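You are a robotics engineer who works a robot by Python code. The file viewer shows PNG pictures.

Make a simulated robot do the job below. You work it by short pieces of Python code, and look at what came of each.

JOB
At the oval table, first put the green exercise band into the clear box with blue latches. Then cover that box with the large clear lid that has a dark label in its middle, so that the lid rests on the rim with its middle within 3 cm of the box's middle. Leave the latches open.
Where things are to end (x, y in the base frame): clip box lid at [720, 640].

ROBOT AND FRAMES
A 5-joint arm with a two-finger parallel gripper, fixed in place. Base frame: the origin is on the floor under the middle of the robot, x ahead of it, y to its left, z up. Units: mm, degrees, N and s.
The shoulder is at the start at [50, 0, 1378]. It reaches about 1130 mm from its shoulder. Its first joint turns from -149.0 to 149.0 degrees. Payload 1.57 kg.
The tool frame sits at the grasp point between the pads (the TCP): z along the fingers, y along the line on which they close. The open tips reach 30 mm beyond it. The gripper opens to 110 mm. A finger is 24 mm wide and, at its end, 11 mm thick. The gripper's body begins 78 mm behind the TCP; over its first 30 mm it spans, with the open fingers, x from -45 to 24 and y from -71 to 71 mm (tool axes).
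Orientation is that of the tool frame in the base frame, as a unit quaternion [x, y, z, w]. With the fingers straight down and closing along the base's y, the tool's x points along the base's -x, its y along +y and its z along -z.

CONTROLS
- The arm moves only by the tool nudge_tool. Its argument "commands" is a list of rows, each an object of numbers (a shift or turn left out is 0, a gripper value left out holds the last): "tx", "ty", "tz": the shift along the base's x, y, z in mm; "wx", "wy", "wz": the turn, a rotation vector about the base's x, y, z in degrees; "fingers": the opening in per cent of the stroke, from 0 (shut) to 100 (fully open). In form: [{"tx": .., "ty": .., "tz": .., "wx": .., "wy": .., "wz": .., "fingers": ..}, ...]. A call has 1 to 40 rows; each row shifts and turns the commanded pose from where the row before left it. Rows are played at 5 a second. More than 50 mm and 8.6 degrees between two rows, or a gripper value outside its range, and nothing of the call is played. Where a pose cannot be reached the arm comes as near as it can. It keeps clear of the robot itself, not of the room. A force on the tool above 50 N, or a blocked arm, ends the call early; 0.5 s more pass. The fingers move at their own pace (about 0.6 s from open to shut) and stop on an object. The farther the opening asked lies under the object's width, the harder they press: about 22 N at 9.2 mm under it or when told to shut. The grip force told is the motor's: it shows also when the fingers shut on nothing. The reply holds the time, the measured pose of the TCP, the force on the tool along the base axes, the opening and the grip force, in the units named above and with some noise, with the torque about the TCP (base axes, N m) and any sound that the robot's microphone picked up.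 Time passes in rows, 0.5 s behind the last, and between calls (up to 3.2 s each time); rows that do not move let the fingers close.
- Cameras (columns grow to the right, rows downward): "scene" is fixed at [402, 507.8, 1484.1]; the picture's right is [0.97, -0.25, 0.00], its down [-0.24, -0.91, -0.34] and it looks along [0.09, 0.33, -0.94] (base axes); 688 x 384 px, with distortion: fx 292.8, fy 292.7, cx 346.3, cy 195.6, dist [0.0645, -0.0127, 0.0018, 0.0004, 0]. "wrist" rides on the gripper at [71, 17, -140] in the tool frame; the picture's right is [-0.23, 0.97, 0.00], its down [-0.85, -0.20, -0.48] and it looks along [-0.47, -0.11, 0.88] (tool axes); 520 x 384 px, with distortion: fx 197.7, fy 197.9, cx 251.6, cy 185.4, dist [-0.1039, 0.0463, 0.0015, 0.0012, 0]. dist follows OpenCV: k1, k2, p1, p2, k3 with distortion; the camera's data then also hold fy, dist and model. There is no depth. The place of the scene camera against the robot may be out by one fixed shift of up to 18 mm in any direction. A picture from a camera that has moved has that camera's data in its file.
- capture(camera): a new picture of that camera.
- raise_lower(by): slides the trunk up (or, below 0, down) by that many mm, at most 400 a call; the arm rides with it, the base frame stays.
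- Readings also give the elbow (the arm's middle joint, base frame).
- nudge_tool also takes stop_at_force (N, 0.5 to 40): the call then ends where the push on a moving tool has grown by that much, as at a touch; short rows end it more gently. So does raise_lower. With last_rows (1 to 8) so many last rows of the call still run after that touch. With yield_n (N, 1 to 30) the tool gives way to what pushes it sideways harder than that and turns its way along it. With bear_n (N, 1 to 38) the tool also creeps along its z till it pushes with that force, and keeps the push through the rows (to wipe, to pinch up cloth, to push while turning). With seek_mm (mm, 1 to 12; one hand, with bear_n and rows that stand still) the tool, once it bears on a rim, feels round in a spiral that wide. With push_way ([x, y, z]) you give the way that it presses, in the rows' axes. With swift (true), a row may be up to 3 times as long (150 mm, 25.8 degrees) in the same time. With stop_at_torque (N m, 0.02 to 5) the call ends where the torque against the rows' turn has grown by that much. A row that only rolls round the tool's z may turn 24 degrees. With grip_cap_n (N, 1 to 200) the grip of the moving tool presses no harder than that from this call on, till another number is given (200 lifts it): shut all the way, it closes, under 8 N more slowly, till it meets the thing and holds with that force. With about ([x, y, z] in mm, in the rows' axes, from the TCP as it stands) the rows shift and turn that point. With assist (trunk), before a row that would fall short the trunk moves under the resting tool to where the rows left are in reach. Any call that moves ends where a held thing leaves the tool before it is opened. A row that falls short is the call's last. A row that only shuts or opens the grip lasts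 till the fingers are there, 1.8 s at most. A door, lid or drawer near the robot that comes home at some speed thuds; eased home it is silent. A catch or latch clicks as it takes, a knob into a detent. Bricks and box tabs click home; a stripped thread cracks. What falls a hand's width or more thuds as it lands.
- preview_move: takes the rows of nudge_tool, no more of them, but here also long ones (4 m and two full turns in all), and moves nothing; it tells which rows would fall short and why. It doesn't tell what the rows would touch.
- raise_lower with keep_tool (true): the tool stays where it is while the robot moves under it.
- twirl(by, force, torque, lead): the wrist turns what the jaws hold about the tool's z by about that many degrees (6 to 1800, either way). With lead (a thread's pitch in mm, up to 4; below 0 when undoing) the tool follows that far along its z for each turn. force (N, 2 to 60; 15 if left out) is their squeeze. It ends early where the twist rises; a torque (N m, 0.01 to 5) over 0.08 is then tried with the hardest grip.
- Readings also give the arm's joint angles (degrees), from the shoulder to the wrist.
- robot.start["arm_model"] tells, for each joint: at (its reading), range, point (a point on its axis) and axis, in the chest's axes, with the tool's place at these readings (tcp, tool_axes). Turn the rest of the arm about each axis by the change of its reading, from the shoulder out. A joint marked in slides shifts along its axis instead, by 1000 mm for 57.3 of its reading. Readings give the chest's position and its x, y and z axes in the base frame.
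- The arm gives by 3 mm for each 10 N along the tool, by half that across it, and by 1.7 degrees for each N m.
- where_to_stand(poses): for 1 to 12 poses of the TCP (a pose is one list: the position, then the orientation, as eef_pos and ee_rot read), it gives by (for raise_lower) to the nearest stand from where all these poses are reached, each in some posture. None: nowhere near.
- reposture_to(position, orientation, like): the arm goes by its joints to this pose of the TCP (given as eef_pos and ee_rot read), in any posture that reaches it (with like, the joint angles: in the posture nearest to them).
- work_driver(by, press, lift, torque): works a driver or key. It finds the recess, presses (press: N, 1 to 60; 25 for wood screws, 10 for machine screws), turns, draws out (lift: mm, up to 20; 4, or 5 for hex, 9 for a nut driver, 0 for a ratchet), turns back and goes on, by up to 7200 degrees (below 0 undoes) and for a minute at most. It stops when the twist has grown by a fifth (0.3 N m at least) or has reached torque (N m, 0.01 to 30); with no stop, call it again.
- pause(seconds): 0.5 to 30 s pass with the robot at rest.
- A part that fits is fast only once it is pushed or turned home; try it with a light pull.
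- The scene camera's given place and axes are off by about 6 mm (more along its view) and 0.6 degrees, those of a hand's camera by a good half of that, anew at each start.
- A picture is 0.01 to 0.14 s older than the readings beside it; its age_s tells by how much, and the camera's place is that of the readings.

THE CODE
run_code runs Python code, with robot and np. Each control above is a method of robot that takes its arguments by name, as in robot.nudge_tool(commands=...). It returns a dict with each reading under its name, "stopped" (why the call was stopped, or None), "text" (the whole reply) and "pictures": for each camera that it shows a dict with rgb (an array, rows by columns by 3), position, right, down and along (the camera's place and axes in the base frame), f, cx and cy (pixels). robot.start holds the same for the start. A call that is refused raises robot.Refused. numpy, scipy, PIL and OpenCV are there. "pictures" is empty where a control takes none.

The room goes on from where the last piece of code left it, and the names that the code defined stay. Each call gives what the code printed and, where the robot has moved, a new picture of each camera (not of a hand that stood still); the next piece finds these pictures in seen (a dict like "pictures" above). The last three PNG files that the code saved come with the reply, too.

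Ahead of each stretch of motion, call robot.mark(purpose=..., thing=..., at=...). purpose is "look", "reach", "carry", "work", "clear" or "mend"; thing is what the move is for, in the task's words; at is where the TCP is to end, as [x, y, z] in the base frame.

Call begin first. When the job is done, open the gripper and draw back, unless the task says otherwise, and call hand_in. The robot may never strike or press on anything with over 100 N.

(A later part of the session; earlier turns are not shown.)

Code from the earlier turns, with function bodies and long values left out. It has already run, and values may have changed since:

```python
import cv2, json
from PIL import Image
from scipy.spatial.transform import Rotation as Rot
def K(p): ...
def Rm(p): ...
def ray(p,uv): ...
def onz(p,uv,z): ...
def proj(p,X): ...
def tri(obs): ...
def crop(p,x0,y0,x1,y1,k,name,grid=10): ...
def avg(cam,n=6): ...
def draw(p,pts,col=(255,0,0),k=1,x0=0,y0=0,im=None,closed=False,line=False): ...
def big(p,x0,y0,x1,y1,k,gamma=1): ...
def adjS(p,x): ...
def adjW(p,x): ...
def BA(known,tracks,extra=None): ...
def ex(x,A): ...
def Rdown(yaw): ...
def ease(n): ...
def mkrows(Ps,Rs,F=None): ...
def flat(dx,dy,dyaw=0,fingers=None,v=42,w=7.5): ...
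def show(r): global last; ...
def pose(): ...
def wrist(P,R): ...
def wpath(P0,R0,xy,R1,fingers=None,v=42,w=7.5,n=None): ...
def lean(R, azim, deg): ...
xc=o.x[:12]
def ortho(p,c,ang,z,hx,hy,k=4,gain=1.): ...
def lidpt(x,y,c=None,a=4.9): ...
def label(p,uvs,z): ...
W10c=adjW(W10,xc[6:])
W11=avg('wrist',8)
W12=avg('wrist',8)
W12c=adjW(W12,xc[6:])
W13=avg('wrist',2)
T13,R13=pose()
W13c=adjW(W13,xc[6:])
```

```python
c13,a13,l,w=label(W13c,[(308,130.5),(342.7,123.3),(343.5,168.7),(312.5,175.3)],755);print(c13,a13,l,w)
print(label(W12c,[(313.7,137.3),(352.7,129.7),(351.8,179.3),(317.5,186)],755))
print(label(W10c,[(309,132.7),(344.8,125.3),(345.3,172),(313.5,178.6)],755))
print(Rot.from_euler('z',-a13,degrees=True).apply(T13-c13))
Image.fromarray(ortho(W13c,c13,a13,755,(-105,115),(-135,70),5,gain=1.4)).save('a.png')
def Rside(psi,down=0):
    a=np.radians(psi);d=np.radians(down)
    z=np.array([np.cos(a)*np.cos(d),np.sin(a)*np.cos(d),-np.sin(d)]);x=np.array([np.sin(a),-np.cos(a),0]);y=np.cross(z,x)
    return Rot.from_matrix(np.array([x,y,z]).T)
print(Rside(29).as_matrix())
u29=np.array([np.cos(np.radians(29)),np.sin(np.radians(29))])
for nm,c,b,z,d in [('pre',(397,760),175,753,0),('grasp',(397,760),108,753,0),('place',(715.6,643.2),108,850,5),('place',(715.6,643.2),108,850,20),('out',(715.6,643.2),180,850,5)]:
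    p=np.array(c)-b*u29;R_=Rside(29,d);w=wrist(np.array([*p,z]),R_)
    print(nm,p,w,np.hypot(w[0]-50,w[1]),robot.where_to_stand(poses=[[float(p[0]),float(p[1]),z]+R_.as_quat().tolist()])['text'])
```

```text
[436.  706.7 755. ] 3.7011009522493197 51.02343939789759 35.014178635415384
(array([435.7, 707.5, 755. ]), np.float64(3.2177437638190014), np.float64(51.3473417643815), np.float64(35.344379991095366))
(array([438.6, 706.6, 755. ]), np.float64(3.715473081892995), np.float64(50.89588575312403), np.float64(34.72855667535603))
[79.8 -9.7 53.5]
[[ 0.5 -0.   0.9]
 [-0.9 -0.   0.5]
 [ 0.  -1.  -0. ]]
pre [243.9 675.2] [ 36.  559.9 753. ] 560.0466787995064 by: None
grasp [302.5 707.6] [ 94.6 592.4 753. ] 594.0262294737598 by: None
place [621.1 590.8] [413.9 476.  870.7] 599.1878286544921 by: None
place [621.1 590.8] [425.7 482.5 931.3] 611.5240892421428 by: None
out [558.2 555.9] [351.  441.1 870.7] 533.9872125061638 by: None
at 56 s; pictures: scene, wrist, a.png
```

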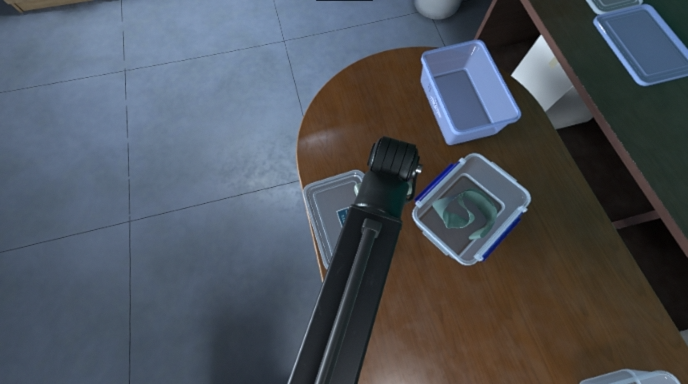

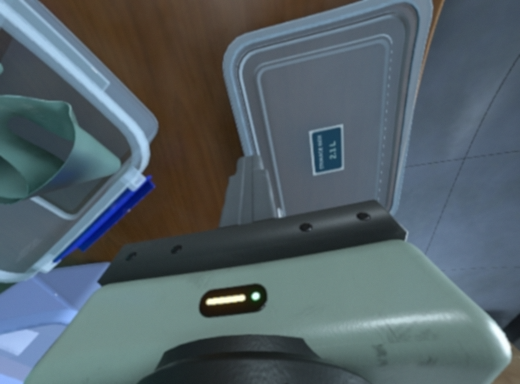

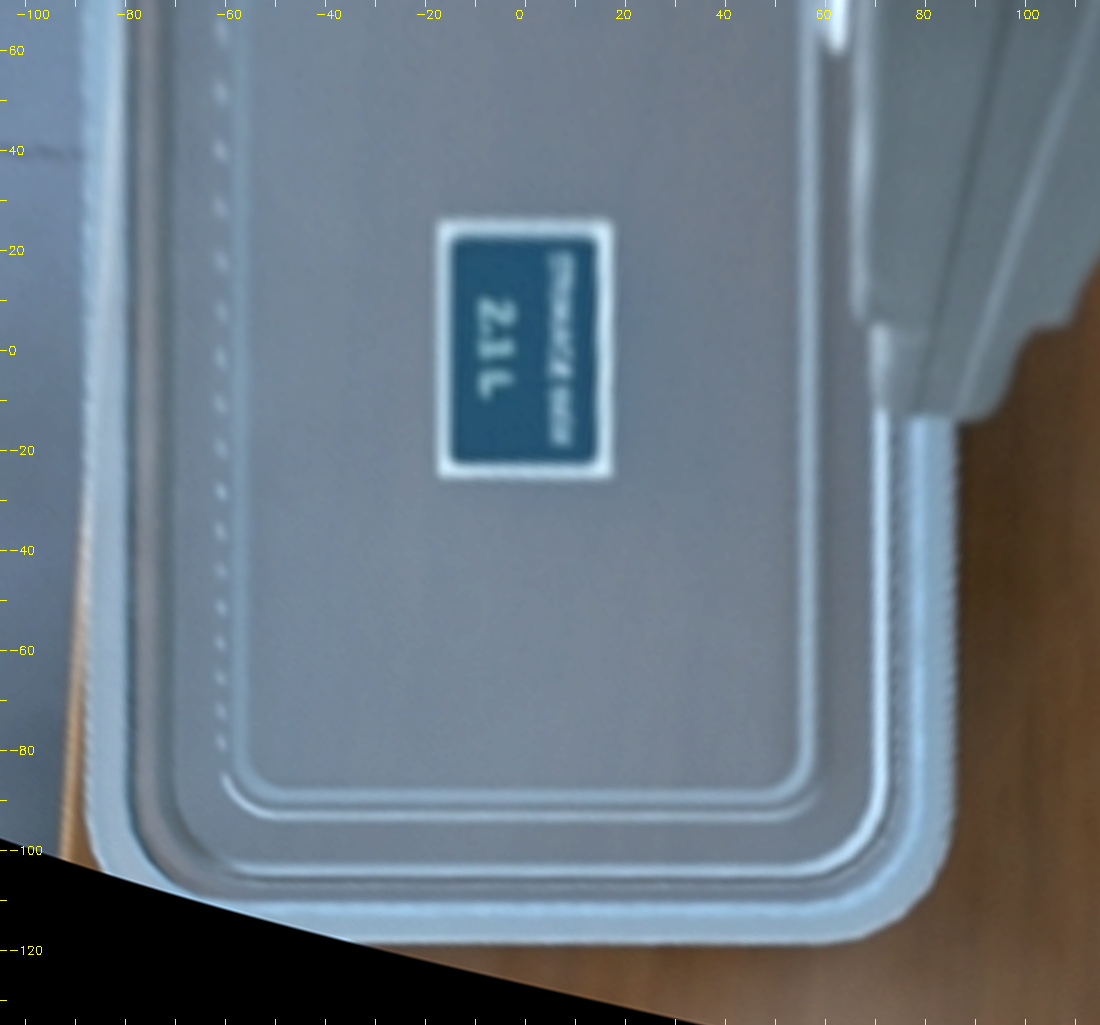

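```python
P,R=pose()
def chain(P,R,goals):
    rows=[]
    for xy,R1,n in goals:
        rr=wpath(P,R,xy,R1,n=n);rows+=rr
        P=P+np.array([[r['tx'],r['ty'],r['tz']] for r in rr]).sum(0);R=R1
    return rows
cL=np.array([397,760.]);cB=np.array([715.6,643.2])
rows=chain(P,R,[((427,686),Rdown(119),4),(cL-175*u29,Rside(29),10),(cL-108*u29,Rside(29),2),(cB-108*u29,Rside(29,5),6),(cB-108*u29,Rside(29,15),2),(cB-180*u29,Rside(29,15),2)])
print(robot.preview_move(commands=rows)['text'])
zw=wrist(P,R)[2];p=cL-108*u29
print(robot.where_to_stand(poses=[[float(p[0]),float(p[1]),float(zw-300)]+Rside(29).as_quat().tolist()])['text'])
def ik(P,R):
    w=wrist(P,R);az=np.arctan2(w[1],w[0]-50);z=R.apply([0,0,1]);a=np.array([np.cos(az),np.sin(az),0]);l=np.array([-a[1],a[0],0])
    j6=-np.degrees(np.arccos(z@a));j5=np.degrees(np.arctan2(z@l,-z[2]))
    R0=Rot.from_rotvec(a*np.radians(j5))*Rot.from_rotvec(-l*np.radians(j6+90))*Rdown(np.degrees(az)+90)
    j7=np.degrees((R0.inv()*R).as_rotvec()[2])
    return np.array([-np.degrees(az),np.hypot(w[0]-50,w[1]),j5,j6,j7])
Pp,Rp=P.copy(),R
print(ik(P,R))
for r in rows:
    Pp=Pp+[r['tx'],r['ty'],r['tz']];Rp=Rot.from_rotvec(np.radians([r['wx'],r['wy'],r['wz']]))*Rp;print(Pp,ik(Pp,Rp))
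```

```text
end [427.  686.  808.5] wrist radial 782.8 rows 4
end [ 243.9  675.2 1046.3] wrist radial 560.0 rows 10
end [ 302.5  707.6 1046.3] wrist radial 594.0 rows 2
end [ 621.1  590.8 1025.6] wrist radial 599.2 rows 6
end [621.1 590.8 984.8] wrist radial 605.8 rows 2
end [558.2 555.9 984.8] wrist radial 540.4 rows 2
every row is in reach
by: -300.0
[-56.4 842.8   0.1 -90.  -37.3]
[503.2 699.9 808.5] [-57.  833.7   0.1 -90.  -27.1]
[471.7 694.2 808.5] [-58.7 812.1   0.1 -90.   -2.6]
[440.1 688.4 808.5] [-60.5 791.2   0.  -90.   22. ]
[427.  686.  808.5] [-61.2 782.8  -0.  -90.   32.2]
[427.  680.3 808.7] [-61.7 775.5  -2.3 -89.5  31. ]
[427.4 665.5 811.7] [-63.3 754.7  -9.1 -87.7  27.8]
[427.3 647.5 823. ] [-65.8 723.5 -19.5 -84.8  23.3]
[423.2 634.  848.2] [-69.4 686.5 -32.4 -80.7  18.4]
[408.6 630.5 887.8] [-73.8 648.8 -46.6 -76.2  13.9]
[378.7 637.3 935.5] [-78.7 615.5 -60.6 -71.8   9.8]
[336.1 650.2 981.6] [-83.5 589.6 -72.9 -68.1   6.1]
[ 291.   663.2 1017.4] [-87.7 572.4 -82.3 -65.1   3. ]
[ 256.7  672.1 1039.2] [-90.5 563.  -88.1 -63.1   0.8]
[ 243.9  675.2 1046.3] [-91.4 560.  -90.  -62.4  -0. ]
[ 273.2  691.4 1046.3] [-88.5 576.3 -90.  -59.5  -0. ]
[ 302.5  707.6 1046.3] [-85.7 594.  -90.  -56.7   0. ]
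[ 323.9  699.8 1044.9] [-83.6 588.3 -89.6 -54.6  -0.2]
[ 382.3  678.5 1041.1] [-77.5 576.8 -88.3 -48.6  -1.1]
[ 462.   649.4 1035.9] [-69.1 571.9 -86.1 -40.1  -3. ]
[ 541.6  620.1 1030.7] [-60.6 579.5 -82.9 -31.8  -6.1]
[ 599.8  598.7 1027. ] [-54.7 592.8 -79.3 -26.1  -9.6]
[ 621.1  590.8 1025.6] [-52.6 599.2 -77.7 -24.1 -11.3]
[ 621.9  591.3 1005. ] [-52.5 602.5 -66.1 -25.4 -21.8]
[621.1 590.8 984.8] [-52.3 605.8 -55.9 -27.5 -31. ]
[589.7 573.4 984.8] [-53.8 572.9 -57.4 -28.7 -29.3]
[558.2 555.9 984.8] [-55.3 540.4 -58.9 -30.1 -27.6]
at 56 s; pictures: scene, wrist
```

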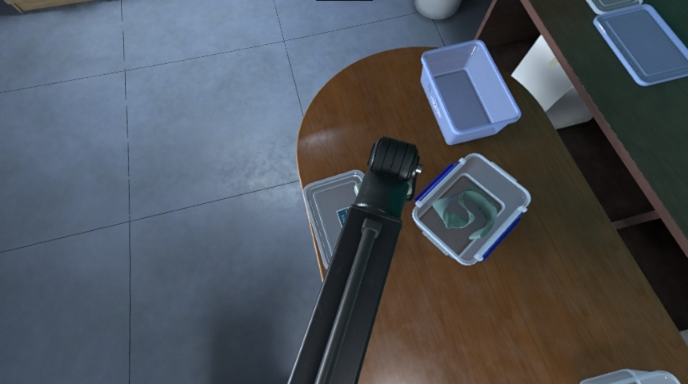

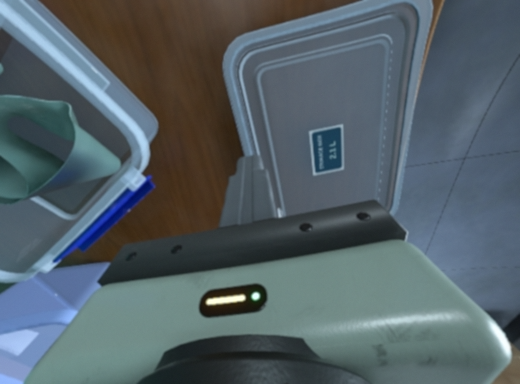

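```python
robot.mark(purpose='mend',thing='large clear lid',at=[516,702,786])
r=robot.nudge_tool(commands=[{'fingers':19}]);print(r['grip_width'],r['eef_pos'])
show(robot.raise_lower(by=-23,stop_at_force=3))
W14=avg('wrist',4)
crop(W14,200,100,360,210,8,'b.png',10)
```

```text
21.0 [516.3, 702.3, 808.5]
t: 59.1
eef_pos: [515.9, 701.8, 786.2]
ee_rot: [0.729, -0.684, -0.002, 0.001]
wrist_force: [0.9, 0.3, 4.0]
torque: [-0.02, 0.05, 0.02]
grip_width: 20.7
gripper_force: 0.0
joint angles: [-56.3, 0.0, 0.0, 18.5, 0.2, -90.0, -37.3]
elbow: [462.8, 619.5, 1023.6]
trunk travel left (down, up): [-519.0, 451.0]
chest position: [0.5, 0.3, 1024.4]
chest axes: [[1.0, 0.0, 0.0001], [0.0, 1.0, 0.0001], [-0.0001, -0.0001, 1.0]]
stopped: the force on the tool changed by as much as was asked; the commanded pose is now the measured one
at 59 s; pictures: scene, wrist, b.png
```

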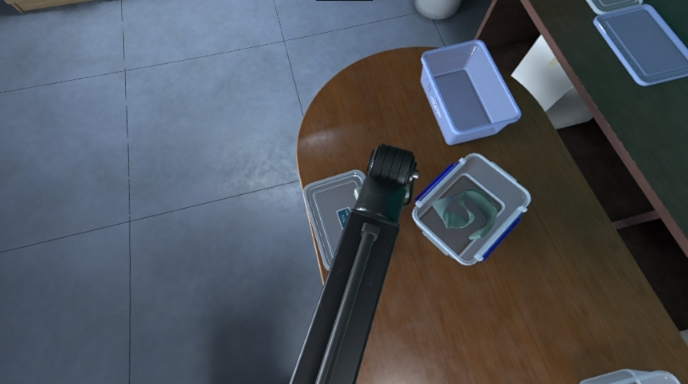

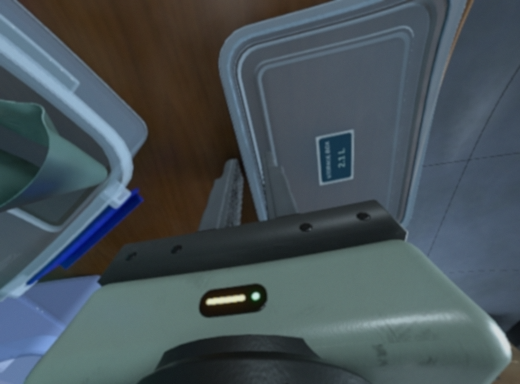

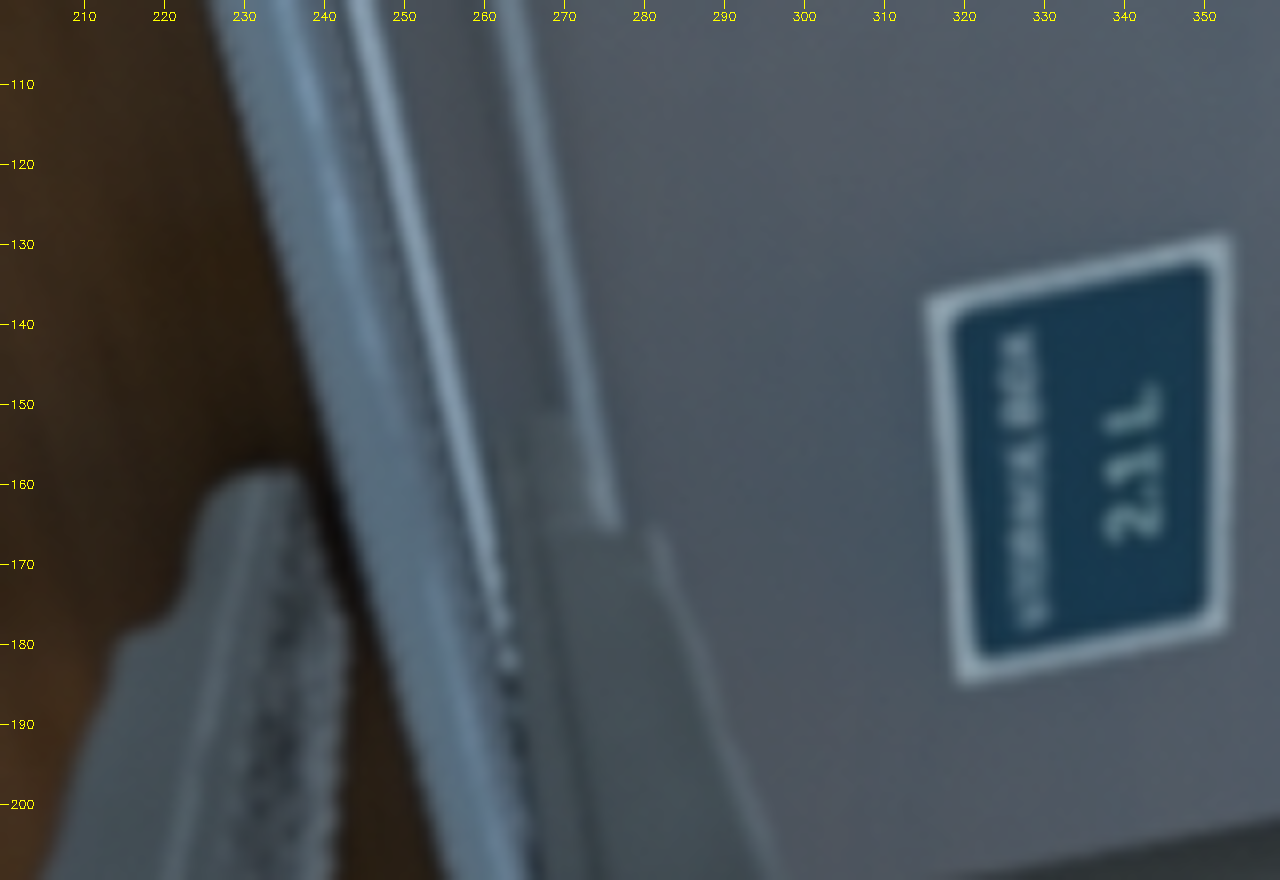

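```python
P,R=pose()
off=np.array([79.8,-10.]);a0=3.6
c0=P[:2]-(lidpt(*off,np.zeros(2),a0));cL=np.array([396,755.])
e=ease(18)
Ps=[np.array([*lidpt(*off,c0+(cL-c0)*t,a0+(-61-a0)*t),P[2]]) for t in e];Rs=[Rdown(180+a0+(-61-a0)*t) for t in e]
rows=mkrows(Ps,Rs);print(Ps[-1])
pv=robot.preview_move(commands=rows)['text'];print(pv)
robot.mark(purpose='work',thing='large clear lid',at=Ps[-1].tolist())
r=robot.nudge_tool(commands=[{'fingers':0}]);print(r['grip_width'],r['gripper_force'],r['wrist_force'])
if 'every row' in pv and 10<r['grip_width']<15:
    show(robot.nudge_tool(commands=rows))
W15=avg('wrist',6);S15=avg('scene');T15,R15=pose();W15c=adjW(W15,xc[6:])
Image.fromarray(ortho(W15c,cL,-61,755,(-105,115),(-135,90),5,gain=1.4)).save('a.png')
```

```text
[425.9 680.4 786.2]
every row is in reach
12.9 21.8 [-0.3, 0.3, 2.4]
t: 63.7
eef_pos: [426.3, 680.8, 784.8]
ee_rot: [-0.252, 0.968, 0.0, 0.002]
wrist_force: [0.6, 1.4, 3.4]
torque: [-0.04, -0.05, 0.07]
grip_width: 12.9
gripper_force: 21.8
joint angles: [-61.1, 0.0, 0.0, 14.7, -0.1, -89.8, 31.9]
elbow: [375.3, 591.8, 1022.5]
joints allow a turn about the tool's z of: [140.0, -200.0]
trunk travel left (down, up): [-519.0, 451.0]
chest position: [0.5, 0.3, 1024.4]
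chest axes: [[1.0, 0.0, 0.0001], [0.0, 1.0, 0.0002], [-0.0001, -0.0002, 1.0]]
at 64 s; pictures: scene, wrist, a.png
```

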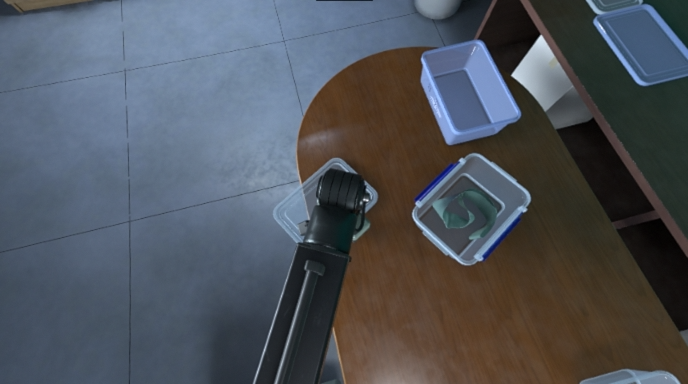

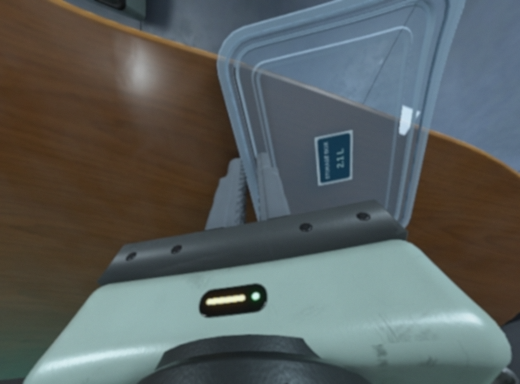

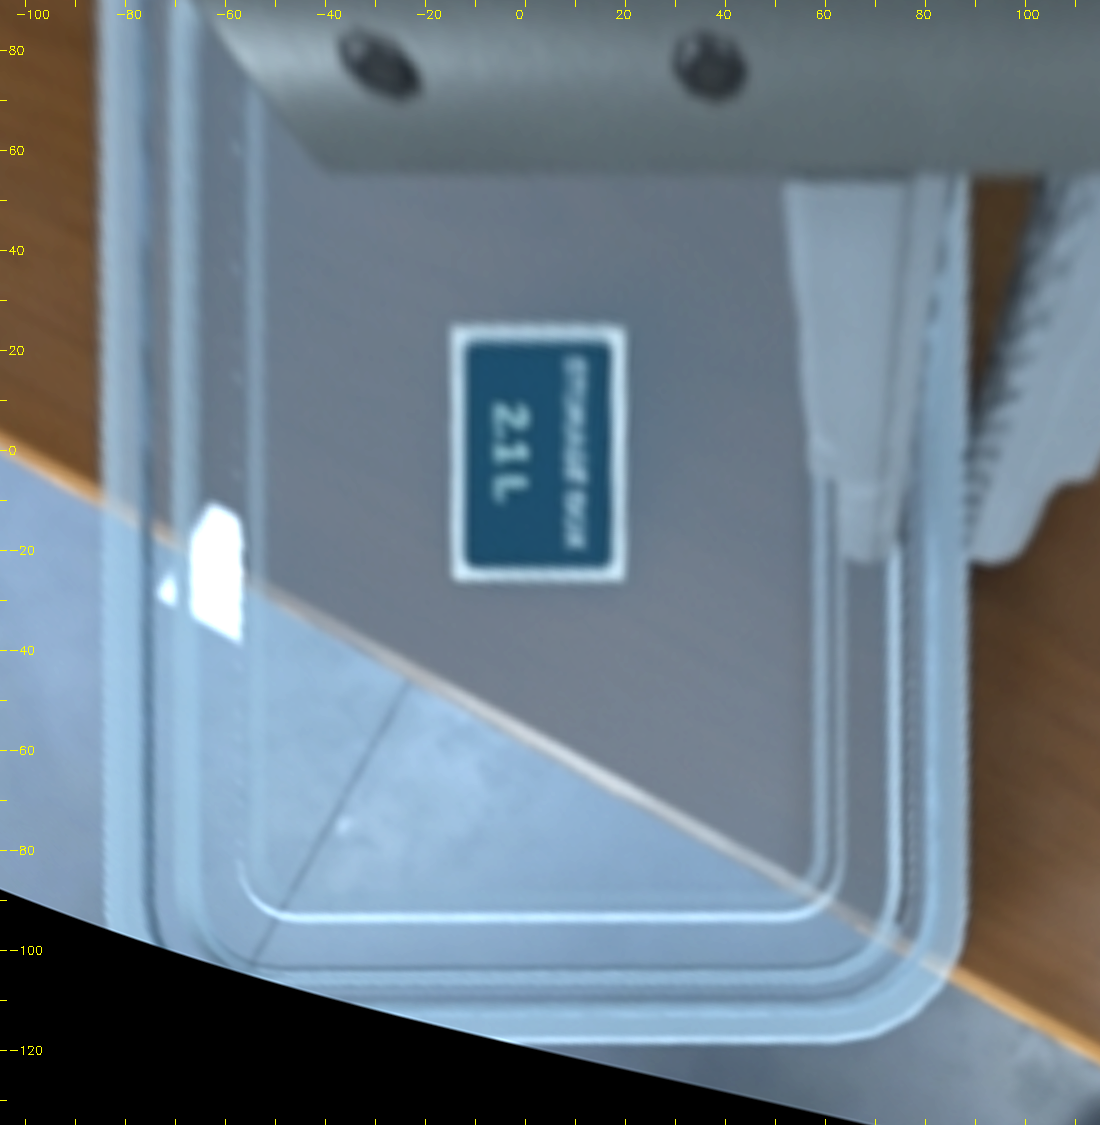

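```python
cL=lidpt(2.7,-.6,cL,-61);print(cL)
robot.mark(purpose='clear',thing='large clear lid',at=[426,681,805])
r=robot.nudge_tool(commands=[{'fingers':17}]);print(r['grip_width'])
show(robot.raise_lower(by=20))
P,R=pose()
pre=cL-175*u29
rows=wpath(P,R,pre,Rside(29),fingers=45,w=8.3)
pv=robot.preview_move(commands=rows)['text'];print(pv)
if 'every row' in pv:
    robot.mark(purpose='reach',thing='large clear lid',at=[pre[0],pre[1],753])
    show(robot.nudge_tool(commands=rows))
S16=avg('scene');T16,R16=pose()
Image.fromarray(np.hstack([ortho(adjS(S16,xc[:6]),cL,-61,755,(-105,105),(-135,135),gain=1.3),ortho(adjS(S16,xc[:6]),cB,-61,826,(-105,105),(-135,135))])).save('a.png')
```

```text
[396.8 752.3]
18.6
t: 65.3
eef_pos: [424.1, 681.9, 805.1]
ee_rot: [-0.252, 0.968, 0.0, 0.002]
wrist_force: [-0.3, -0.3, 0.3]
torque: [0.0, 0.01, 0.02]
grip_width: 18.7
gripper_force: 0.1
joint angles: [-61.1, 0.0, 0.0, 14.7, -0.1, -89.8, 31.9]
elbow: [376.6, 594.1, 1045.3]
trunk travel left (down, up): [-539.0, 431.0]
chest position: [0.2, 0.5, 1044.5]
chest axes: [[1.0, 0.0, 0.0], [0.0, 1.0, 0.0], [0.0, 0.0, 1.0]]
end [ 243.7  667.5 1042.9] wrist radial 552.4 rows 23
every row is in reach
t: 70.2
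eef_pos: [243.8, 666.0, 1042.3]
ee_rot: [-0.608, 0.361, -0.358, 0.61]
wrist_force: [-0.2, -0.6, 1.0]
torque: [-0.02, -0.04, 0.01]
grip_width: 50.0
gripper_force: 0.0
joint angles: [-91.5, 0.0, 0.0, 1.8, -90.0, -62.6, 0.3]
elbow: [38.4, 449.8, 1042.0]
joints allow a turn about the tool's z of: [170.0, -170.0]
trunk travel left (down, up): [-539.0, 431.0]
chest position: [0.0, -0.2, 1042.7]
chest axes: [[1.0, 0.0, 0.0002], [0.0, 1.0, -0.0001], [-0.0002, 0.0001, 1.0]]
at 70 s; pictures: scene, wrist, a.png
```

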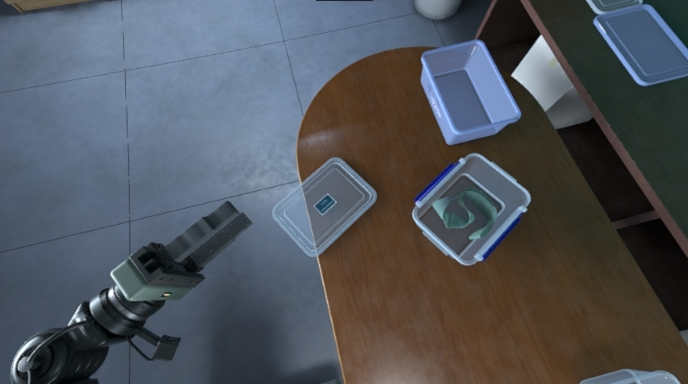

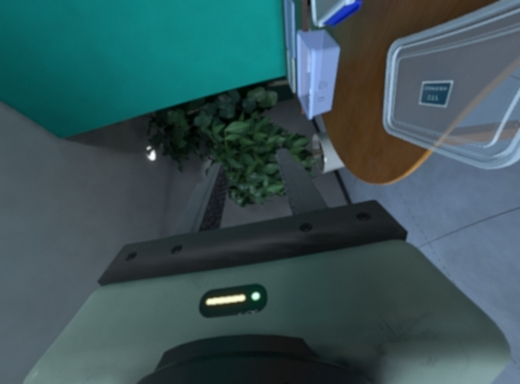

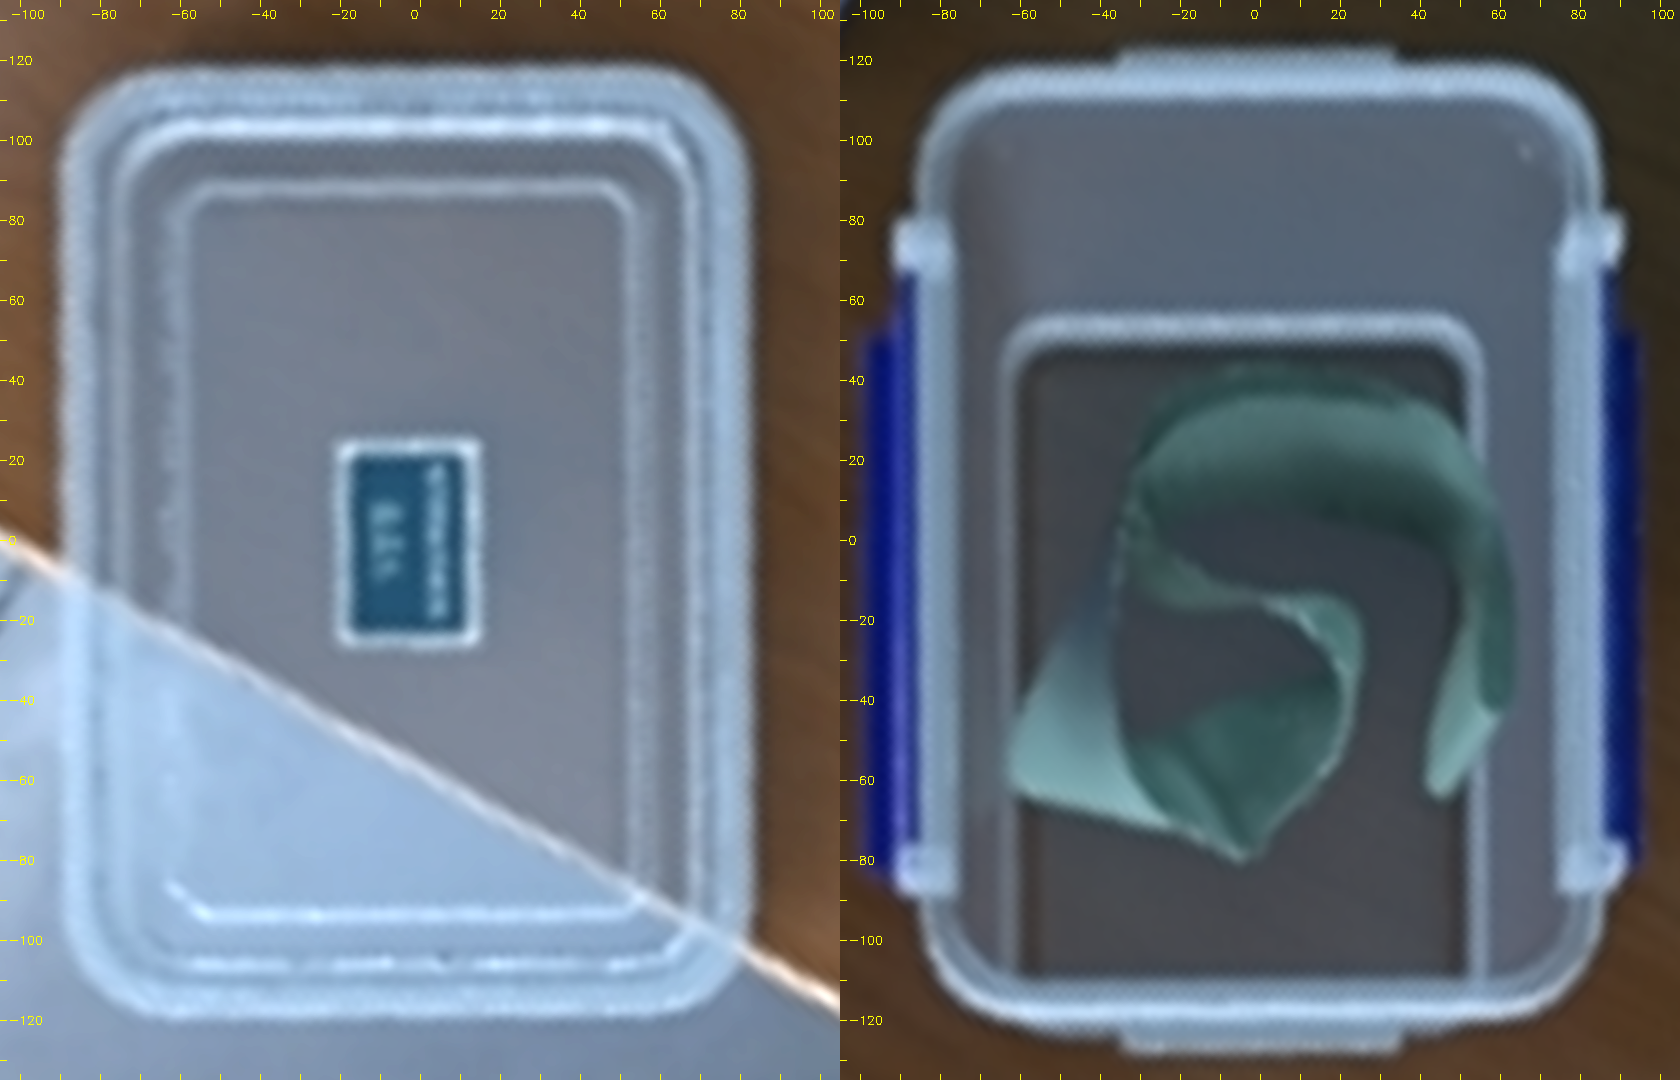

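```python
cL=lidpt(-3,-1,cL,-61);print(cL)
show(robot.raise_lower(by=-289))
W17=avg('wrist',8);S17=avg('scene');T17,R17=pose();W17c=adjW(W17,xc[6:])
def vortho(p,c,psi,dist,hx,hz,k=6,gain=1.):
    # vertical plane across direction psi at signed distance dist from c; x to the right
    a=np.radians(psi);u=np.array([np.cos(a),np.sin(a),0]);r=np.array([np.sin(a),-np.cos(a),0])
    xs=np.arange(hx[0],hx[1],1/k);zs=np.arange(hz[1],hz[0],-1/k);X,Z=np.meshgrid(xs,zs)
    P=np.array([c[0],c[1],0])+dist*u+X[...,None]*r+Z[...,None]*np.array([0,0,1.])
    uv=proj(p,P.reshape(-1,3)).reshape(X.shape+(2,)).astype(np.float32)
    im=np.clip(cv2.remap(p['rgb'],uv[...,0],uv[...,1],cv2.INTER_CUBIC)*gain,0,255).astype(np.uint8)
    for x in range(int(np.ceil(hx[0]/20))*20,hx[1],20):
        X_=int((x-hx[0])*k);cv2.line(im,(X_,0),(X_,6),(255,255,0),1);cv2.putText(im,str(x),(X_-10,18),0,.4,(255,255,0),1)
    for y in range(int(np.ceil(hz[0]/10))*10,hz[1],10):
        Y_=int((hz[1]-y)*k);cv2.line(im,(0,Y_),(6,Y_),(255,255,0),1);cv2.putText(im,str(y),(8,Y_+4),0,.4,(255,255,0),1);cv2.line(im,(im.shape[1]-8,Y_),(im.shape[1],Y_),(255,255,0),1)
    return im
Image.fromarray(vortho(W17c,cL,29,-118,(-110,130),(700,810),gain=1.3)).save('a.png')
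Image.fromarray(ortho(adjS(S17,xc[:6]),cL,-61,755,(-105,105),(-185,135),3,gain=1.3)).save('b.png')
print(W17c['position'])
```

```text
[394.5 754.5]
t: 73.8
eef_pos: [243.5, 665.0, 753.1]
ee_rot: [-0.608, 0.361, -0.358, 0.61]
wrist_force: [-0.4, -0.5, 0.0]
torque: [-0.02, -0.01, 0.0]
grip_width: 50.0
gripper_force: 0.0
joint angles: [-91.5, 0.0, 0.0, 1.8, -89.9, -62.6, 0.3]
elbow: [36.4, 451.6, 754.2]
trunk travel left (down, up): [-250.0, 720.0]
chest position: [-0.2, 0.6, 754.8]
chest axes: [[1.0, 0.0, 0.0001], [0.0, 1.0, -0.0001], [-0.0001, 0.0001, 1.0]]
[154.8 532.8 735.2]
at 74 s; pictures: scene, wrist, a.png, b.png
```

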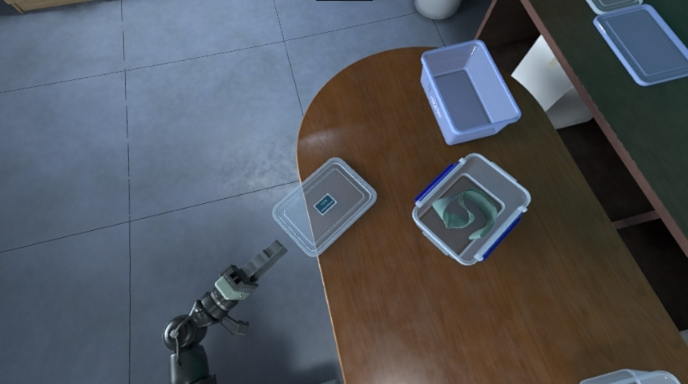

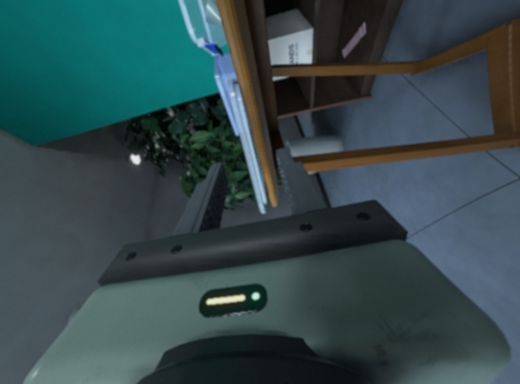

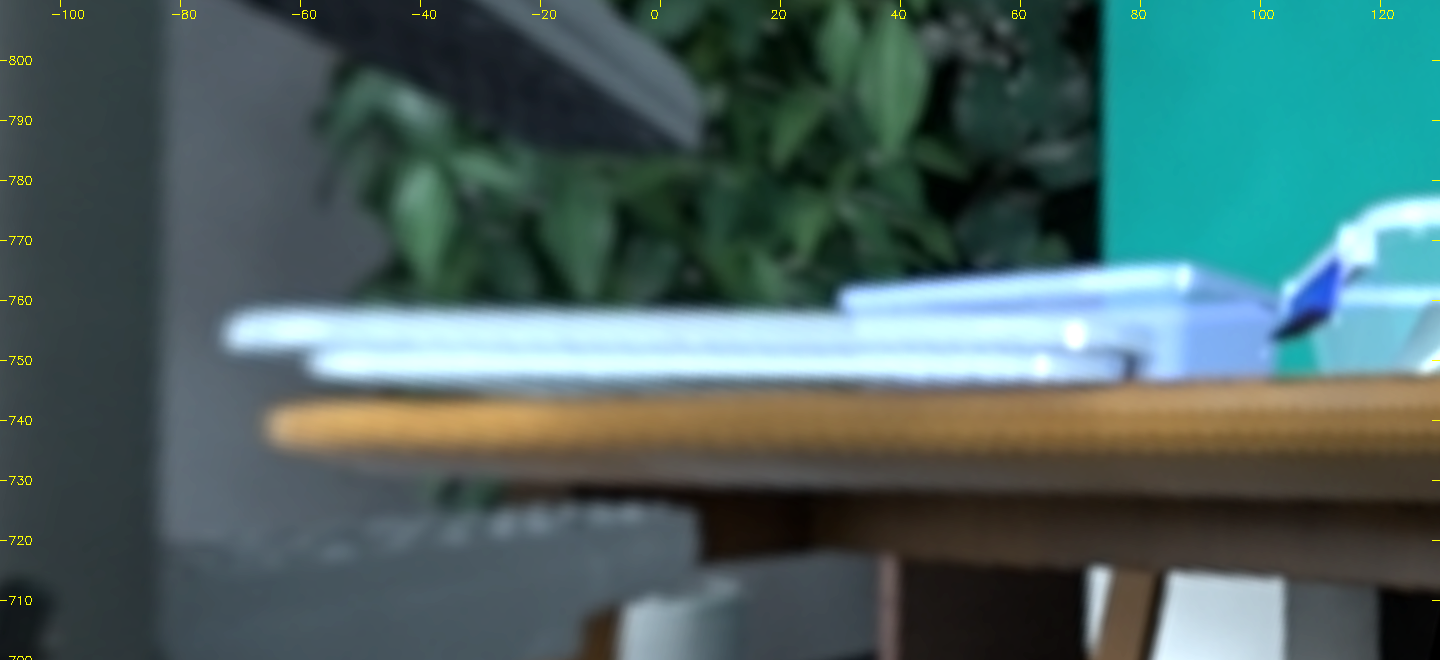

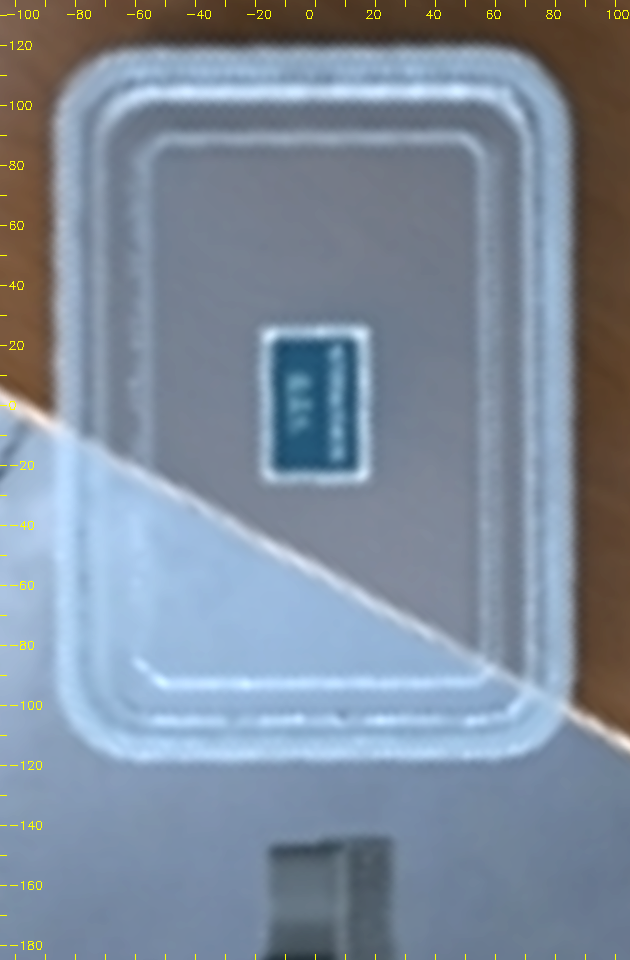

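```python
P,R=pose();g=cL-116*u29;print(g)
rows=flat(g[0]-P[0],g[1]-P[1],v=24)
robot.mark(purpose='reach',thing='large clear lid',at=[g[0],g[1],753])
show(robot.nudge_tool(commands=rows))
Sx=robot.capture(camera='scene')['pictures']['scene']
d=np.abs(Sx['rgb'][155:215,315:380].astype(float)-S17['rgb'][155:215,315:380]).mean();print('lid change',d)
if d<6 and last['stopped'] is None:
    show(robot.nudge_tool(commands=[{'fingers':0}]))
W18=avg('wrist',6);S18=avg('scene');T18,R18=pose();W18c=adjW(W18,xc[6:])
Image.fromarray(vortho(W18c,cL,29,-118,(-110,130),(700,810),gain=1.3)).save('a.png')
Image.fromarray(ortho(adjS(S18,xc[:6]),cL,-61,755,(-105,105),(-185,135),3,gain=1.3)).save('b.png')
```

```text
[293.  698.2]
t: 75.0
eef_pos: [295.2, 696.9, 754.0]
ee_rot: [-0.608, 0.363, -0.358, 0.609]
wrist_force: [0.0, -0.2, 0.8]
torque: [0.01, 0.0, 0.05]
grip_width: 50.0
gripper_force: 0.1
joint angles: [-86.4, 0.0, 0.0, 3.7, -89.8, -57.6, 0.3]
elbow: [82.0, 481.2, 752.2]
joints allow a turn about the tool's z of: [170.0, -170.0]
trunk travel left (down, up): [-250.0, 720.0]
chest position: [-0.2, 0.5, 755.1]
chest axes: [[1.0, 0.0, 0.0001], [0.0, 1.0, 0.0], [-0.0001, 0.0, 1.0]]
lid change 0.6599145299145299
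t: 76.2
eef_pos: [294.8, 697.8, 753.8]
ee_rot: [0.609, -0.36, 0.36, -0.608]
wrist_force: [0.0, -1.2, 1.4]
mean force: [-0.02, -0.36, 0.47]
torque: [-0.13, -0.04, -0.01]
grip_width: 8.5
gripper_force: 22.6
joint angles: [-86.5, 0.0, 0.0, 3.7, -89.9, -57.6, -0.1]
elbow: [81.0, 481.9, 755.8]
joints allow a turn about the tool's z of: [170.0, -170.0]
trunk travel left (down, up): [-250.0, 720.0]
chest position: [-0.2, 0.5, 755.1]
chest axes: [[1.0, 0.0, 0.0001], [0.0, 1.0, 0.0], [-0.0001, 0.0, 1.0]]
at 76 s; pictures: scene, wrist, a.png, b.png
```

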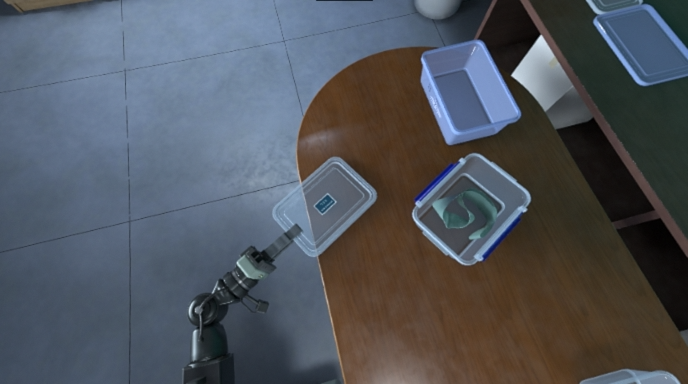

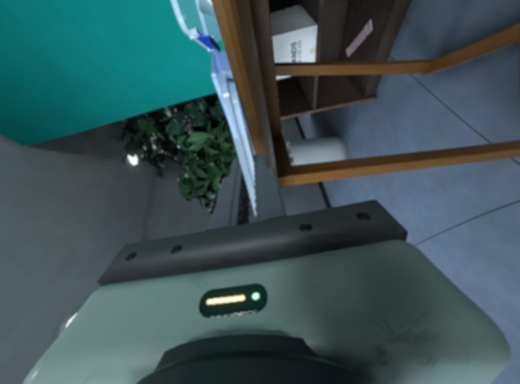

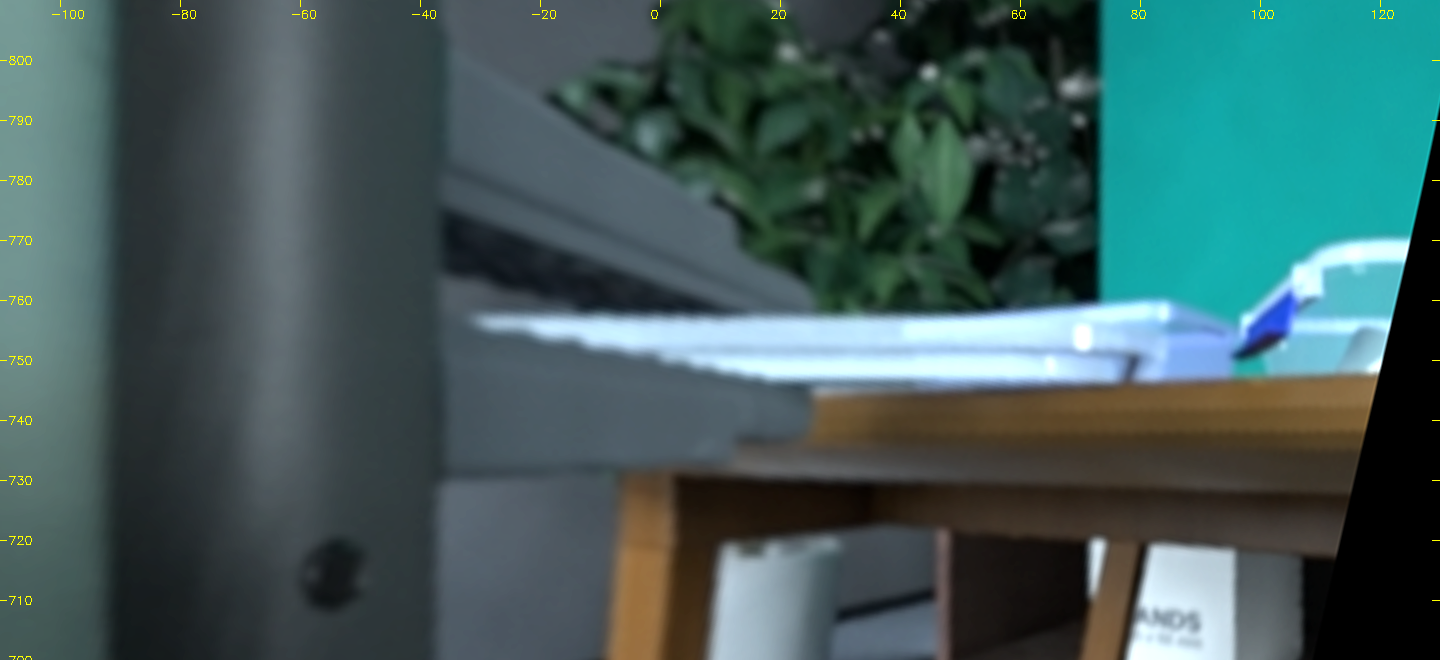

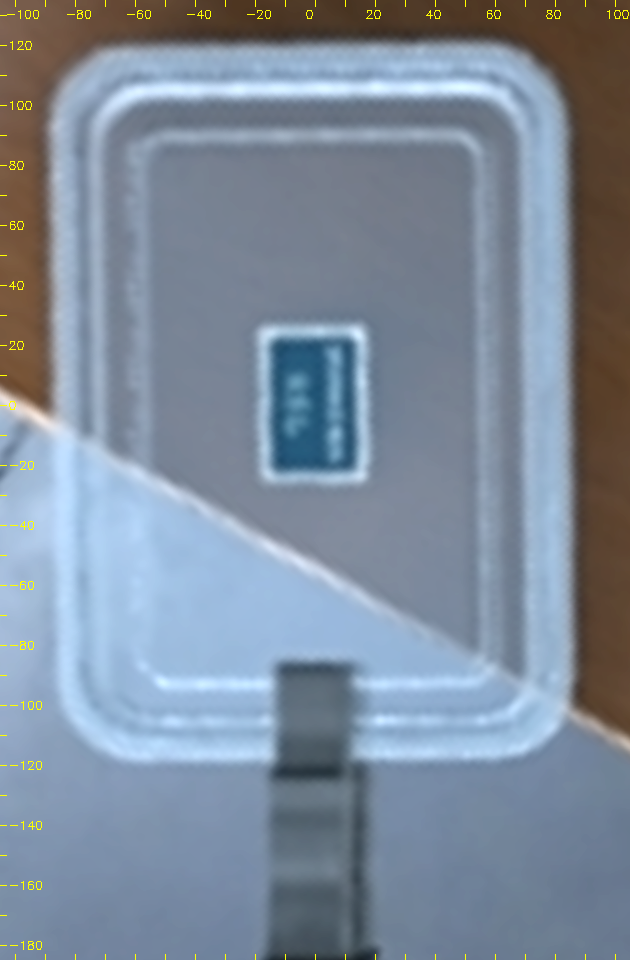

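```python
robot.mark(purpose='carry',thing='large clear lid',at=[578,567,832])
show(robot.raise_lower(by=110))
W19=avg('wrist',4);S19=avg('scene',4);T19,R19=pose();W19c=adjW(W19,xc[6:]);S19c=adjS(S19,xc[:6])
Image.fromarray(vortho(W19c,cL,29,-118,(-50,135),(800,910),8,gain=1.1)).save('a.png')
Image.fromarray(ortho(S19c,cL,-61,T19[2]+2,(-105,105),(-185,135),3,gain=1.3)).save('b.png')
print(W19c['position'])
```

```text
t: 78.0
eef_pos: [293.8, 697.8, 863.2]
ee_rot: [-0.609, 0.362, -0.357, 0.609]
wrist_force: [0.8, 1.1, -0.7]
torque: [-0.02, 0.08, 0.0]
grip_width: 8.5
gripper_force: 22.0
joint angles: [-86.5, 0.0, 0.0, 3.7, -89.8, -57.6, 0.2]
elbow: [82.8, 484.0, 868.0]
trunk travel left (down, up): [-360.0, 610.0]
chest position: [0.4, 0.3, 863.8]
chest axes: [[1.0, 0.0, 0.0001], [0.0, 1.0, -0.0001], [-0.0001, 0.0001, 1.0]]
[206.  564.9 845.4]
at 78 s; pictures: scene, wrist, a.png, b.png
```

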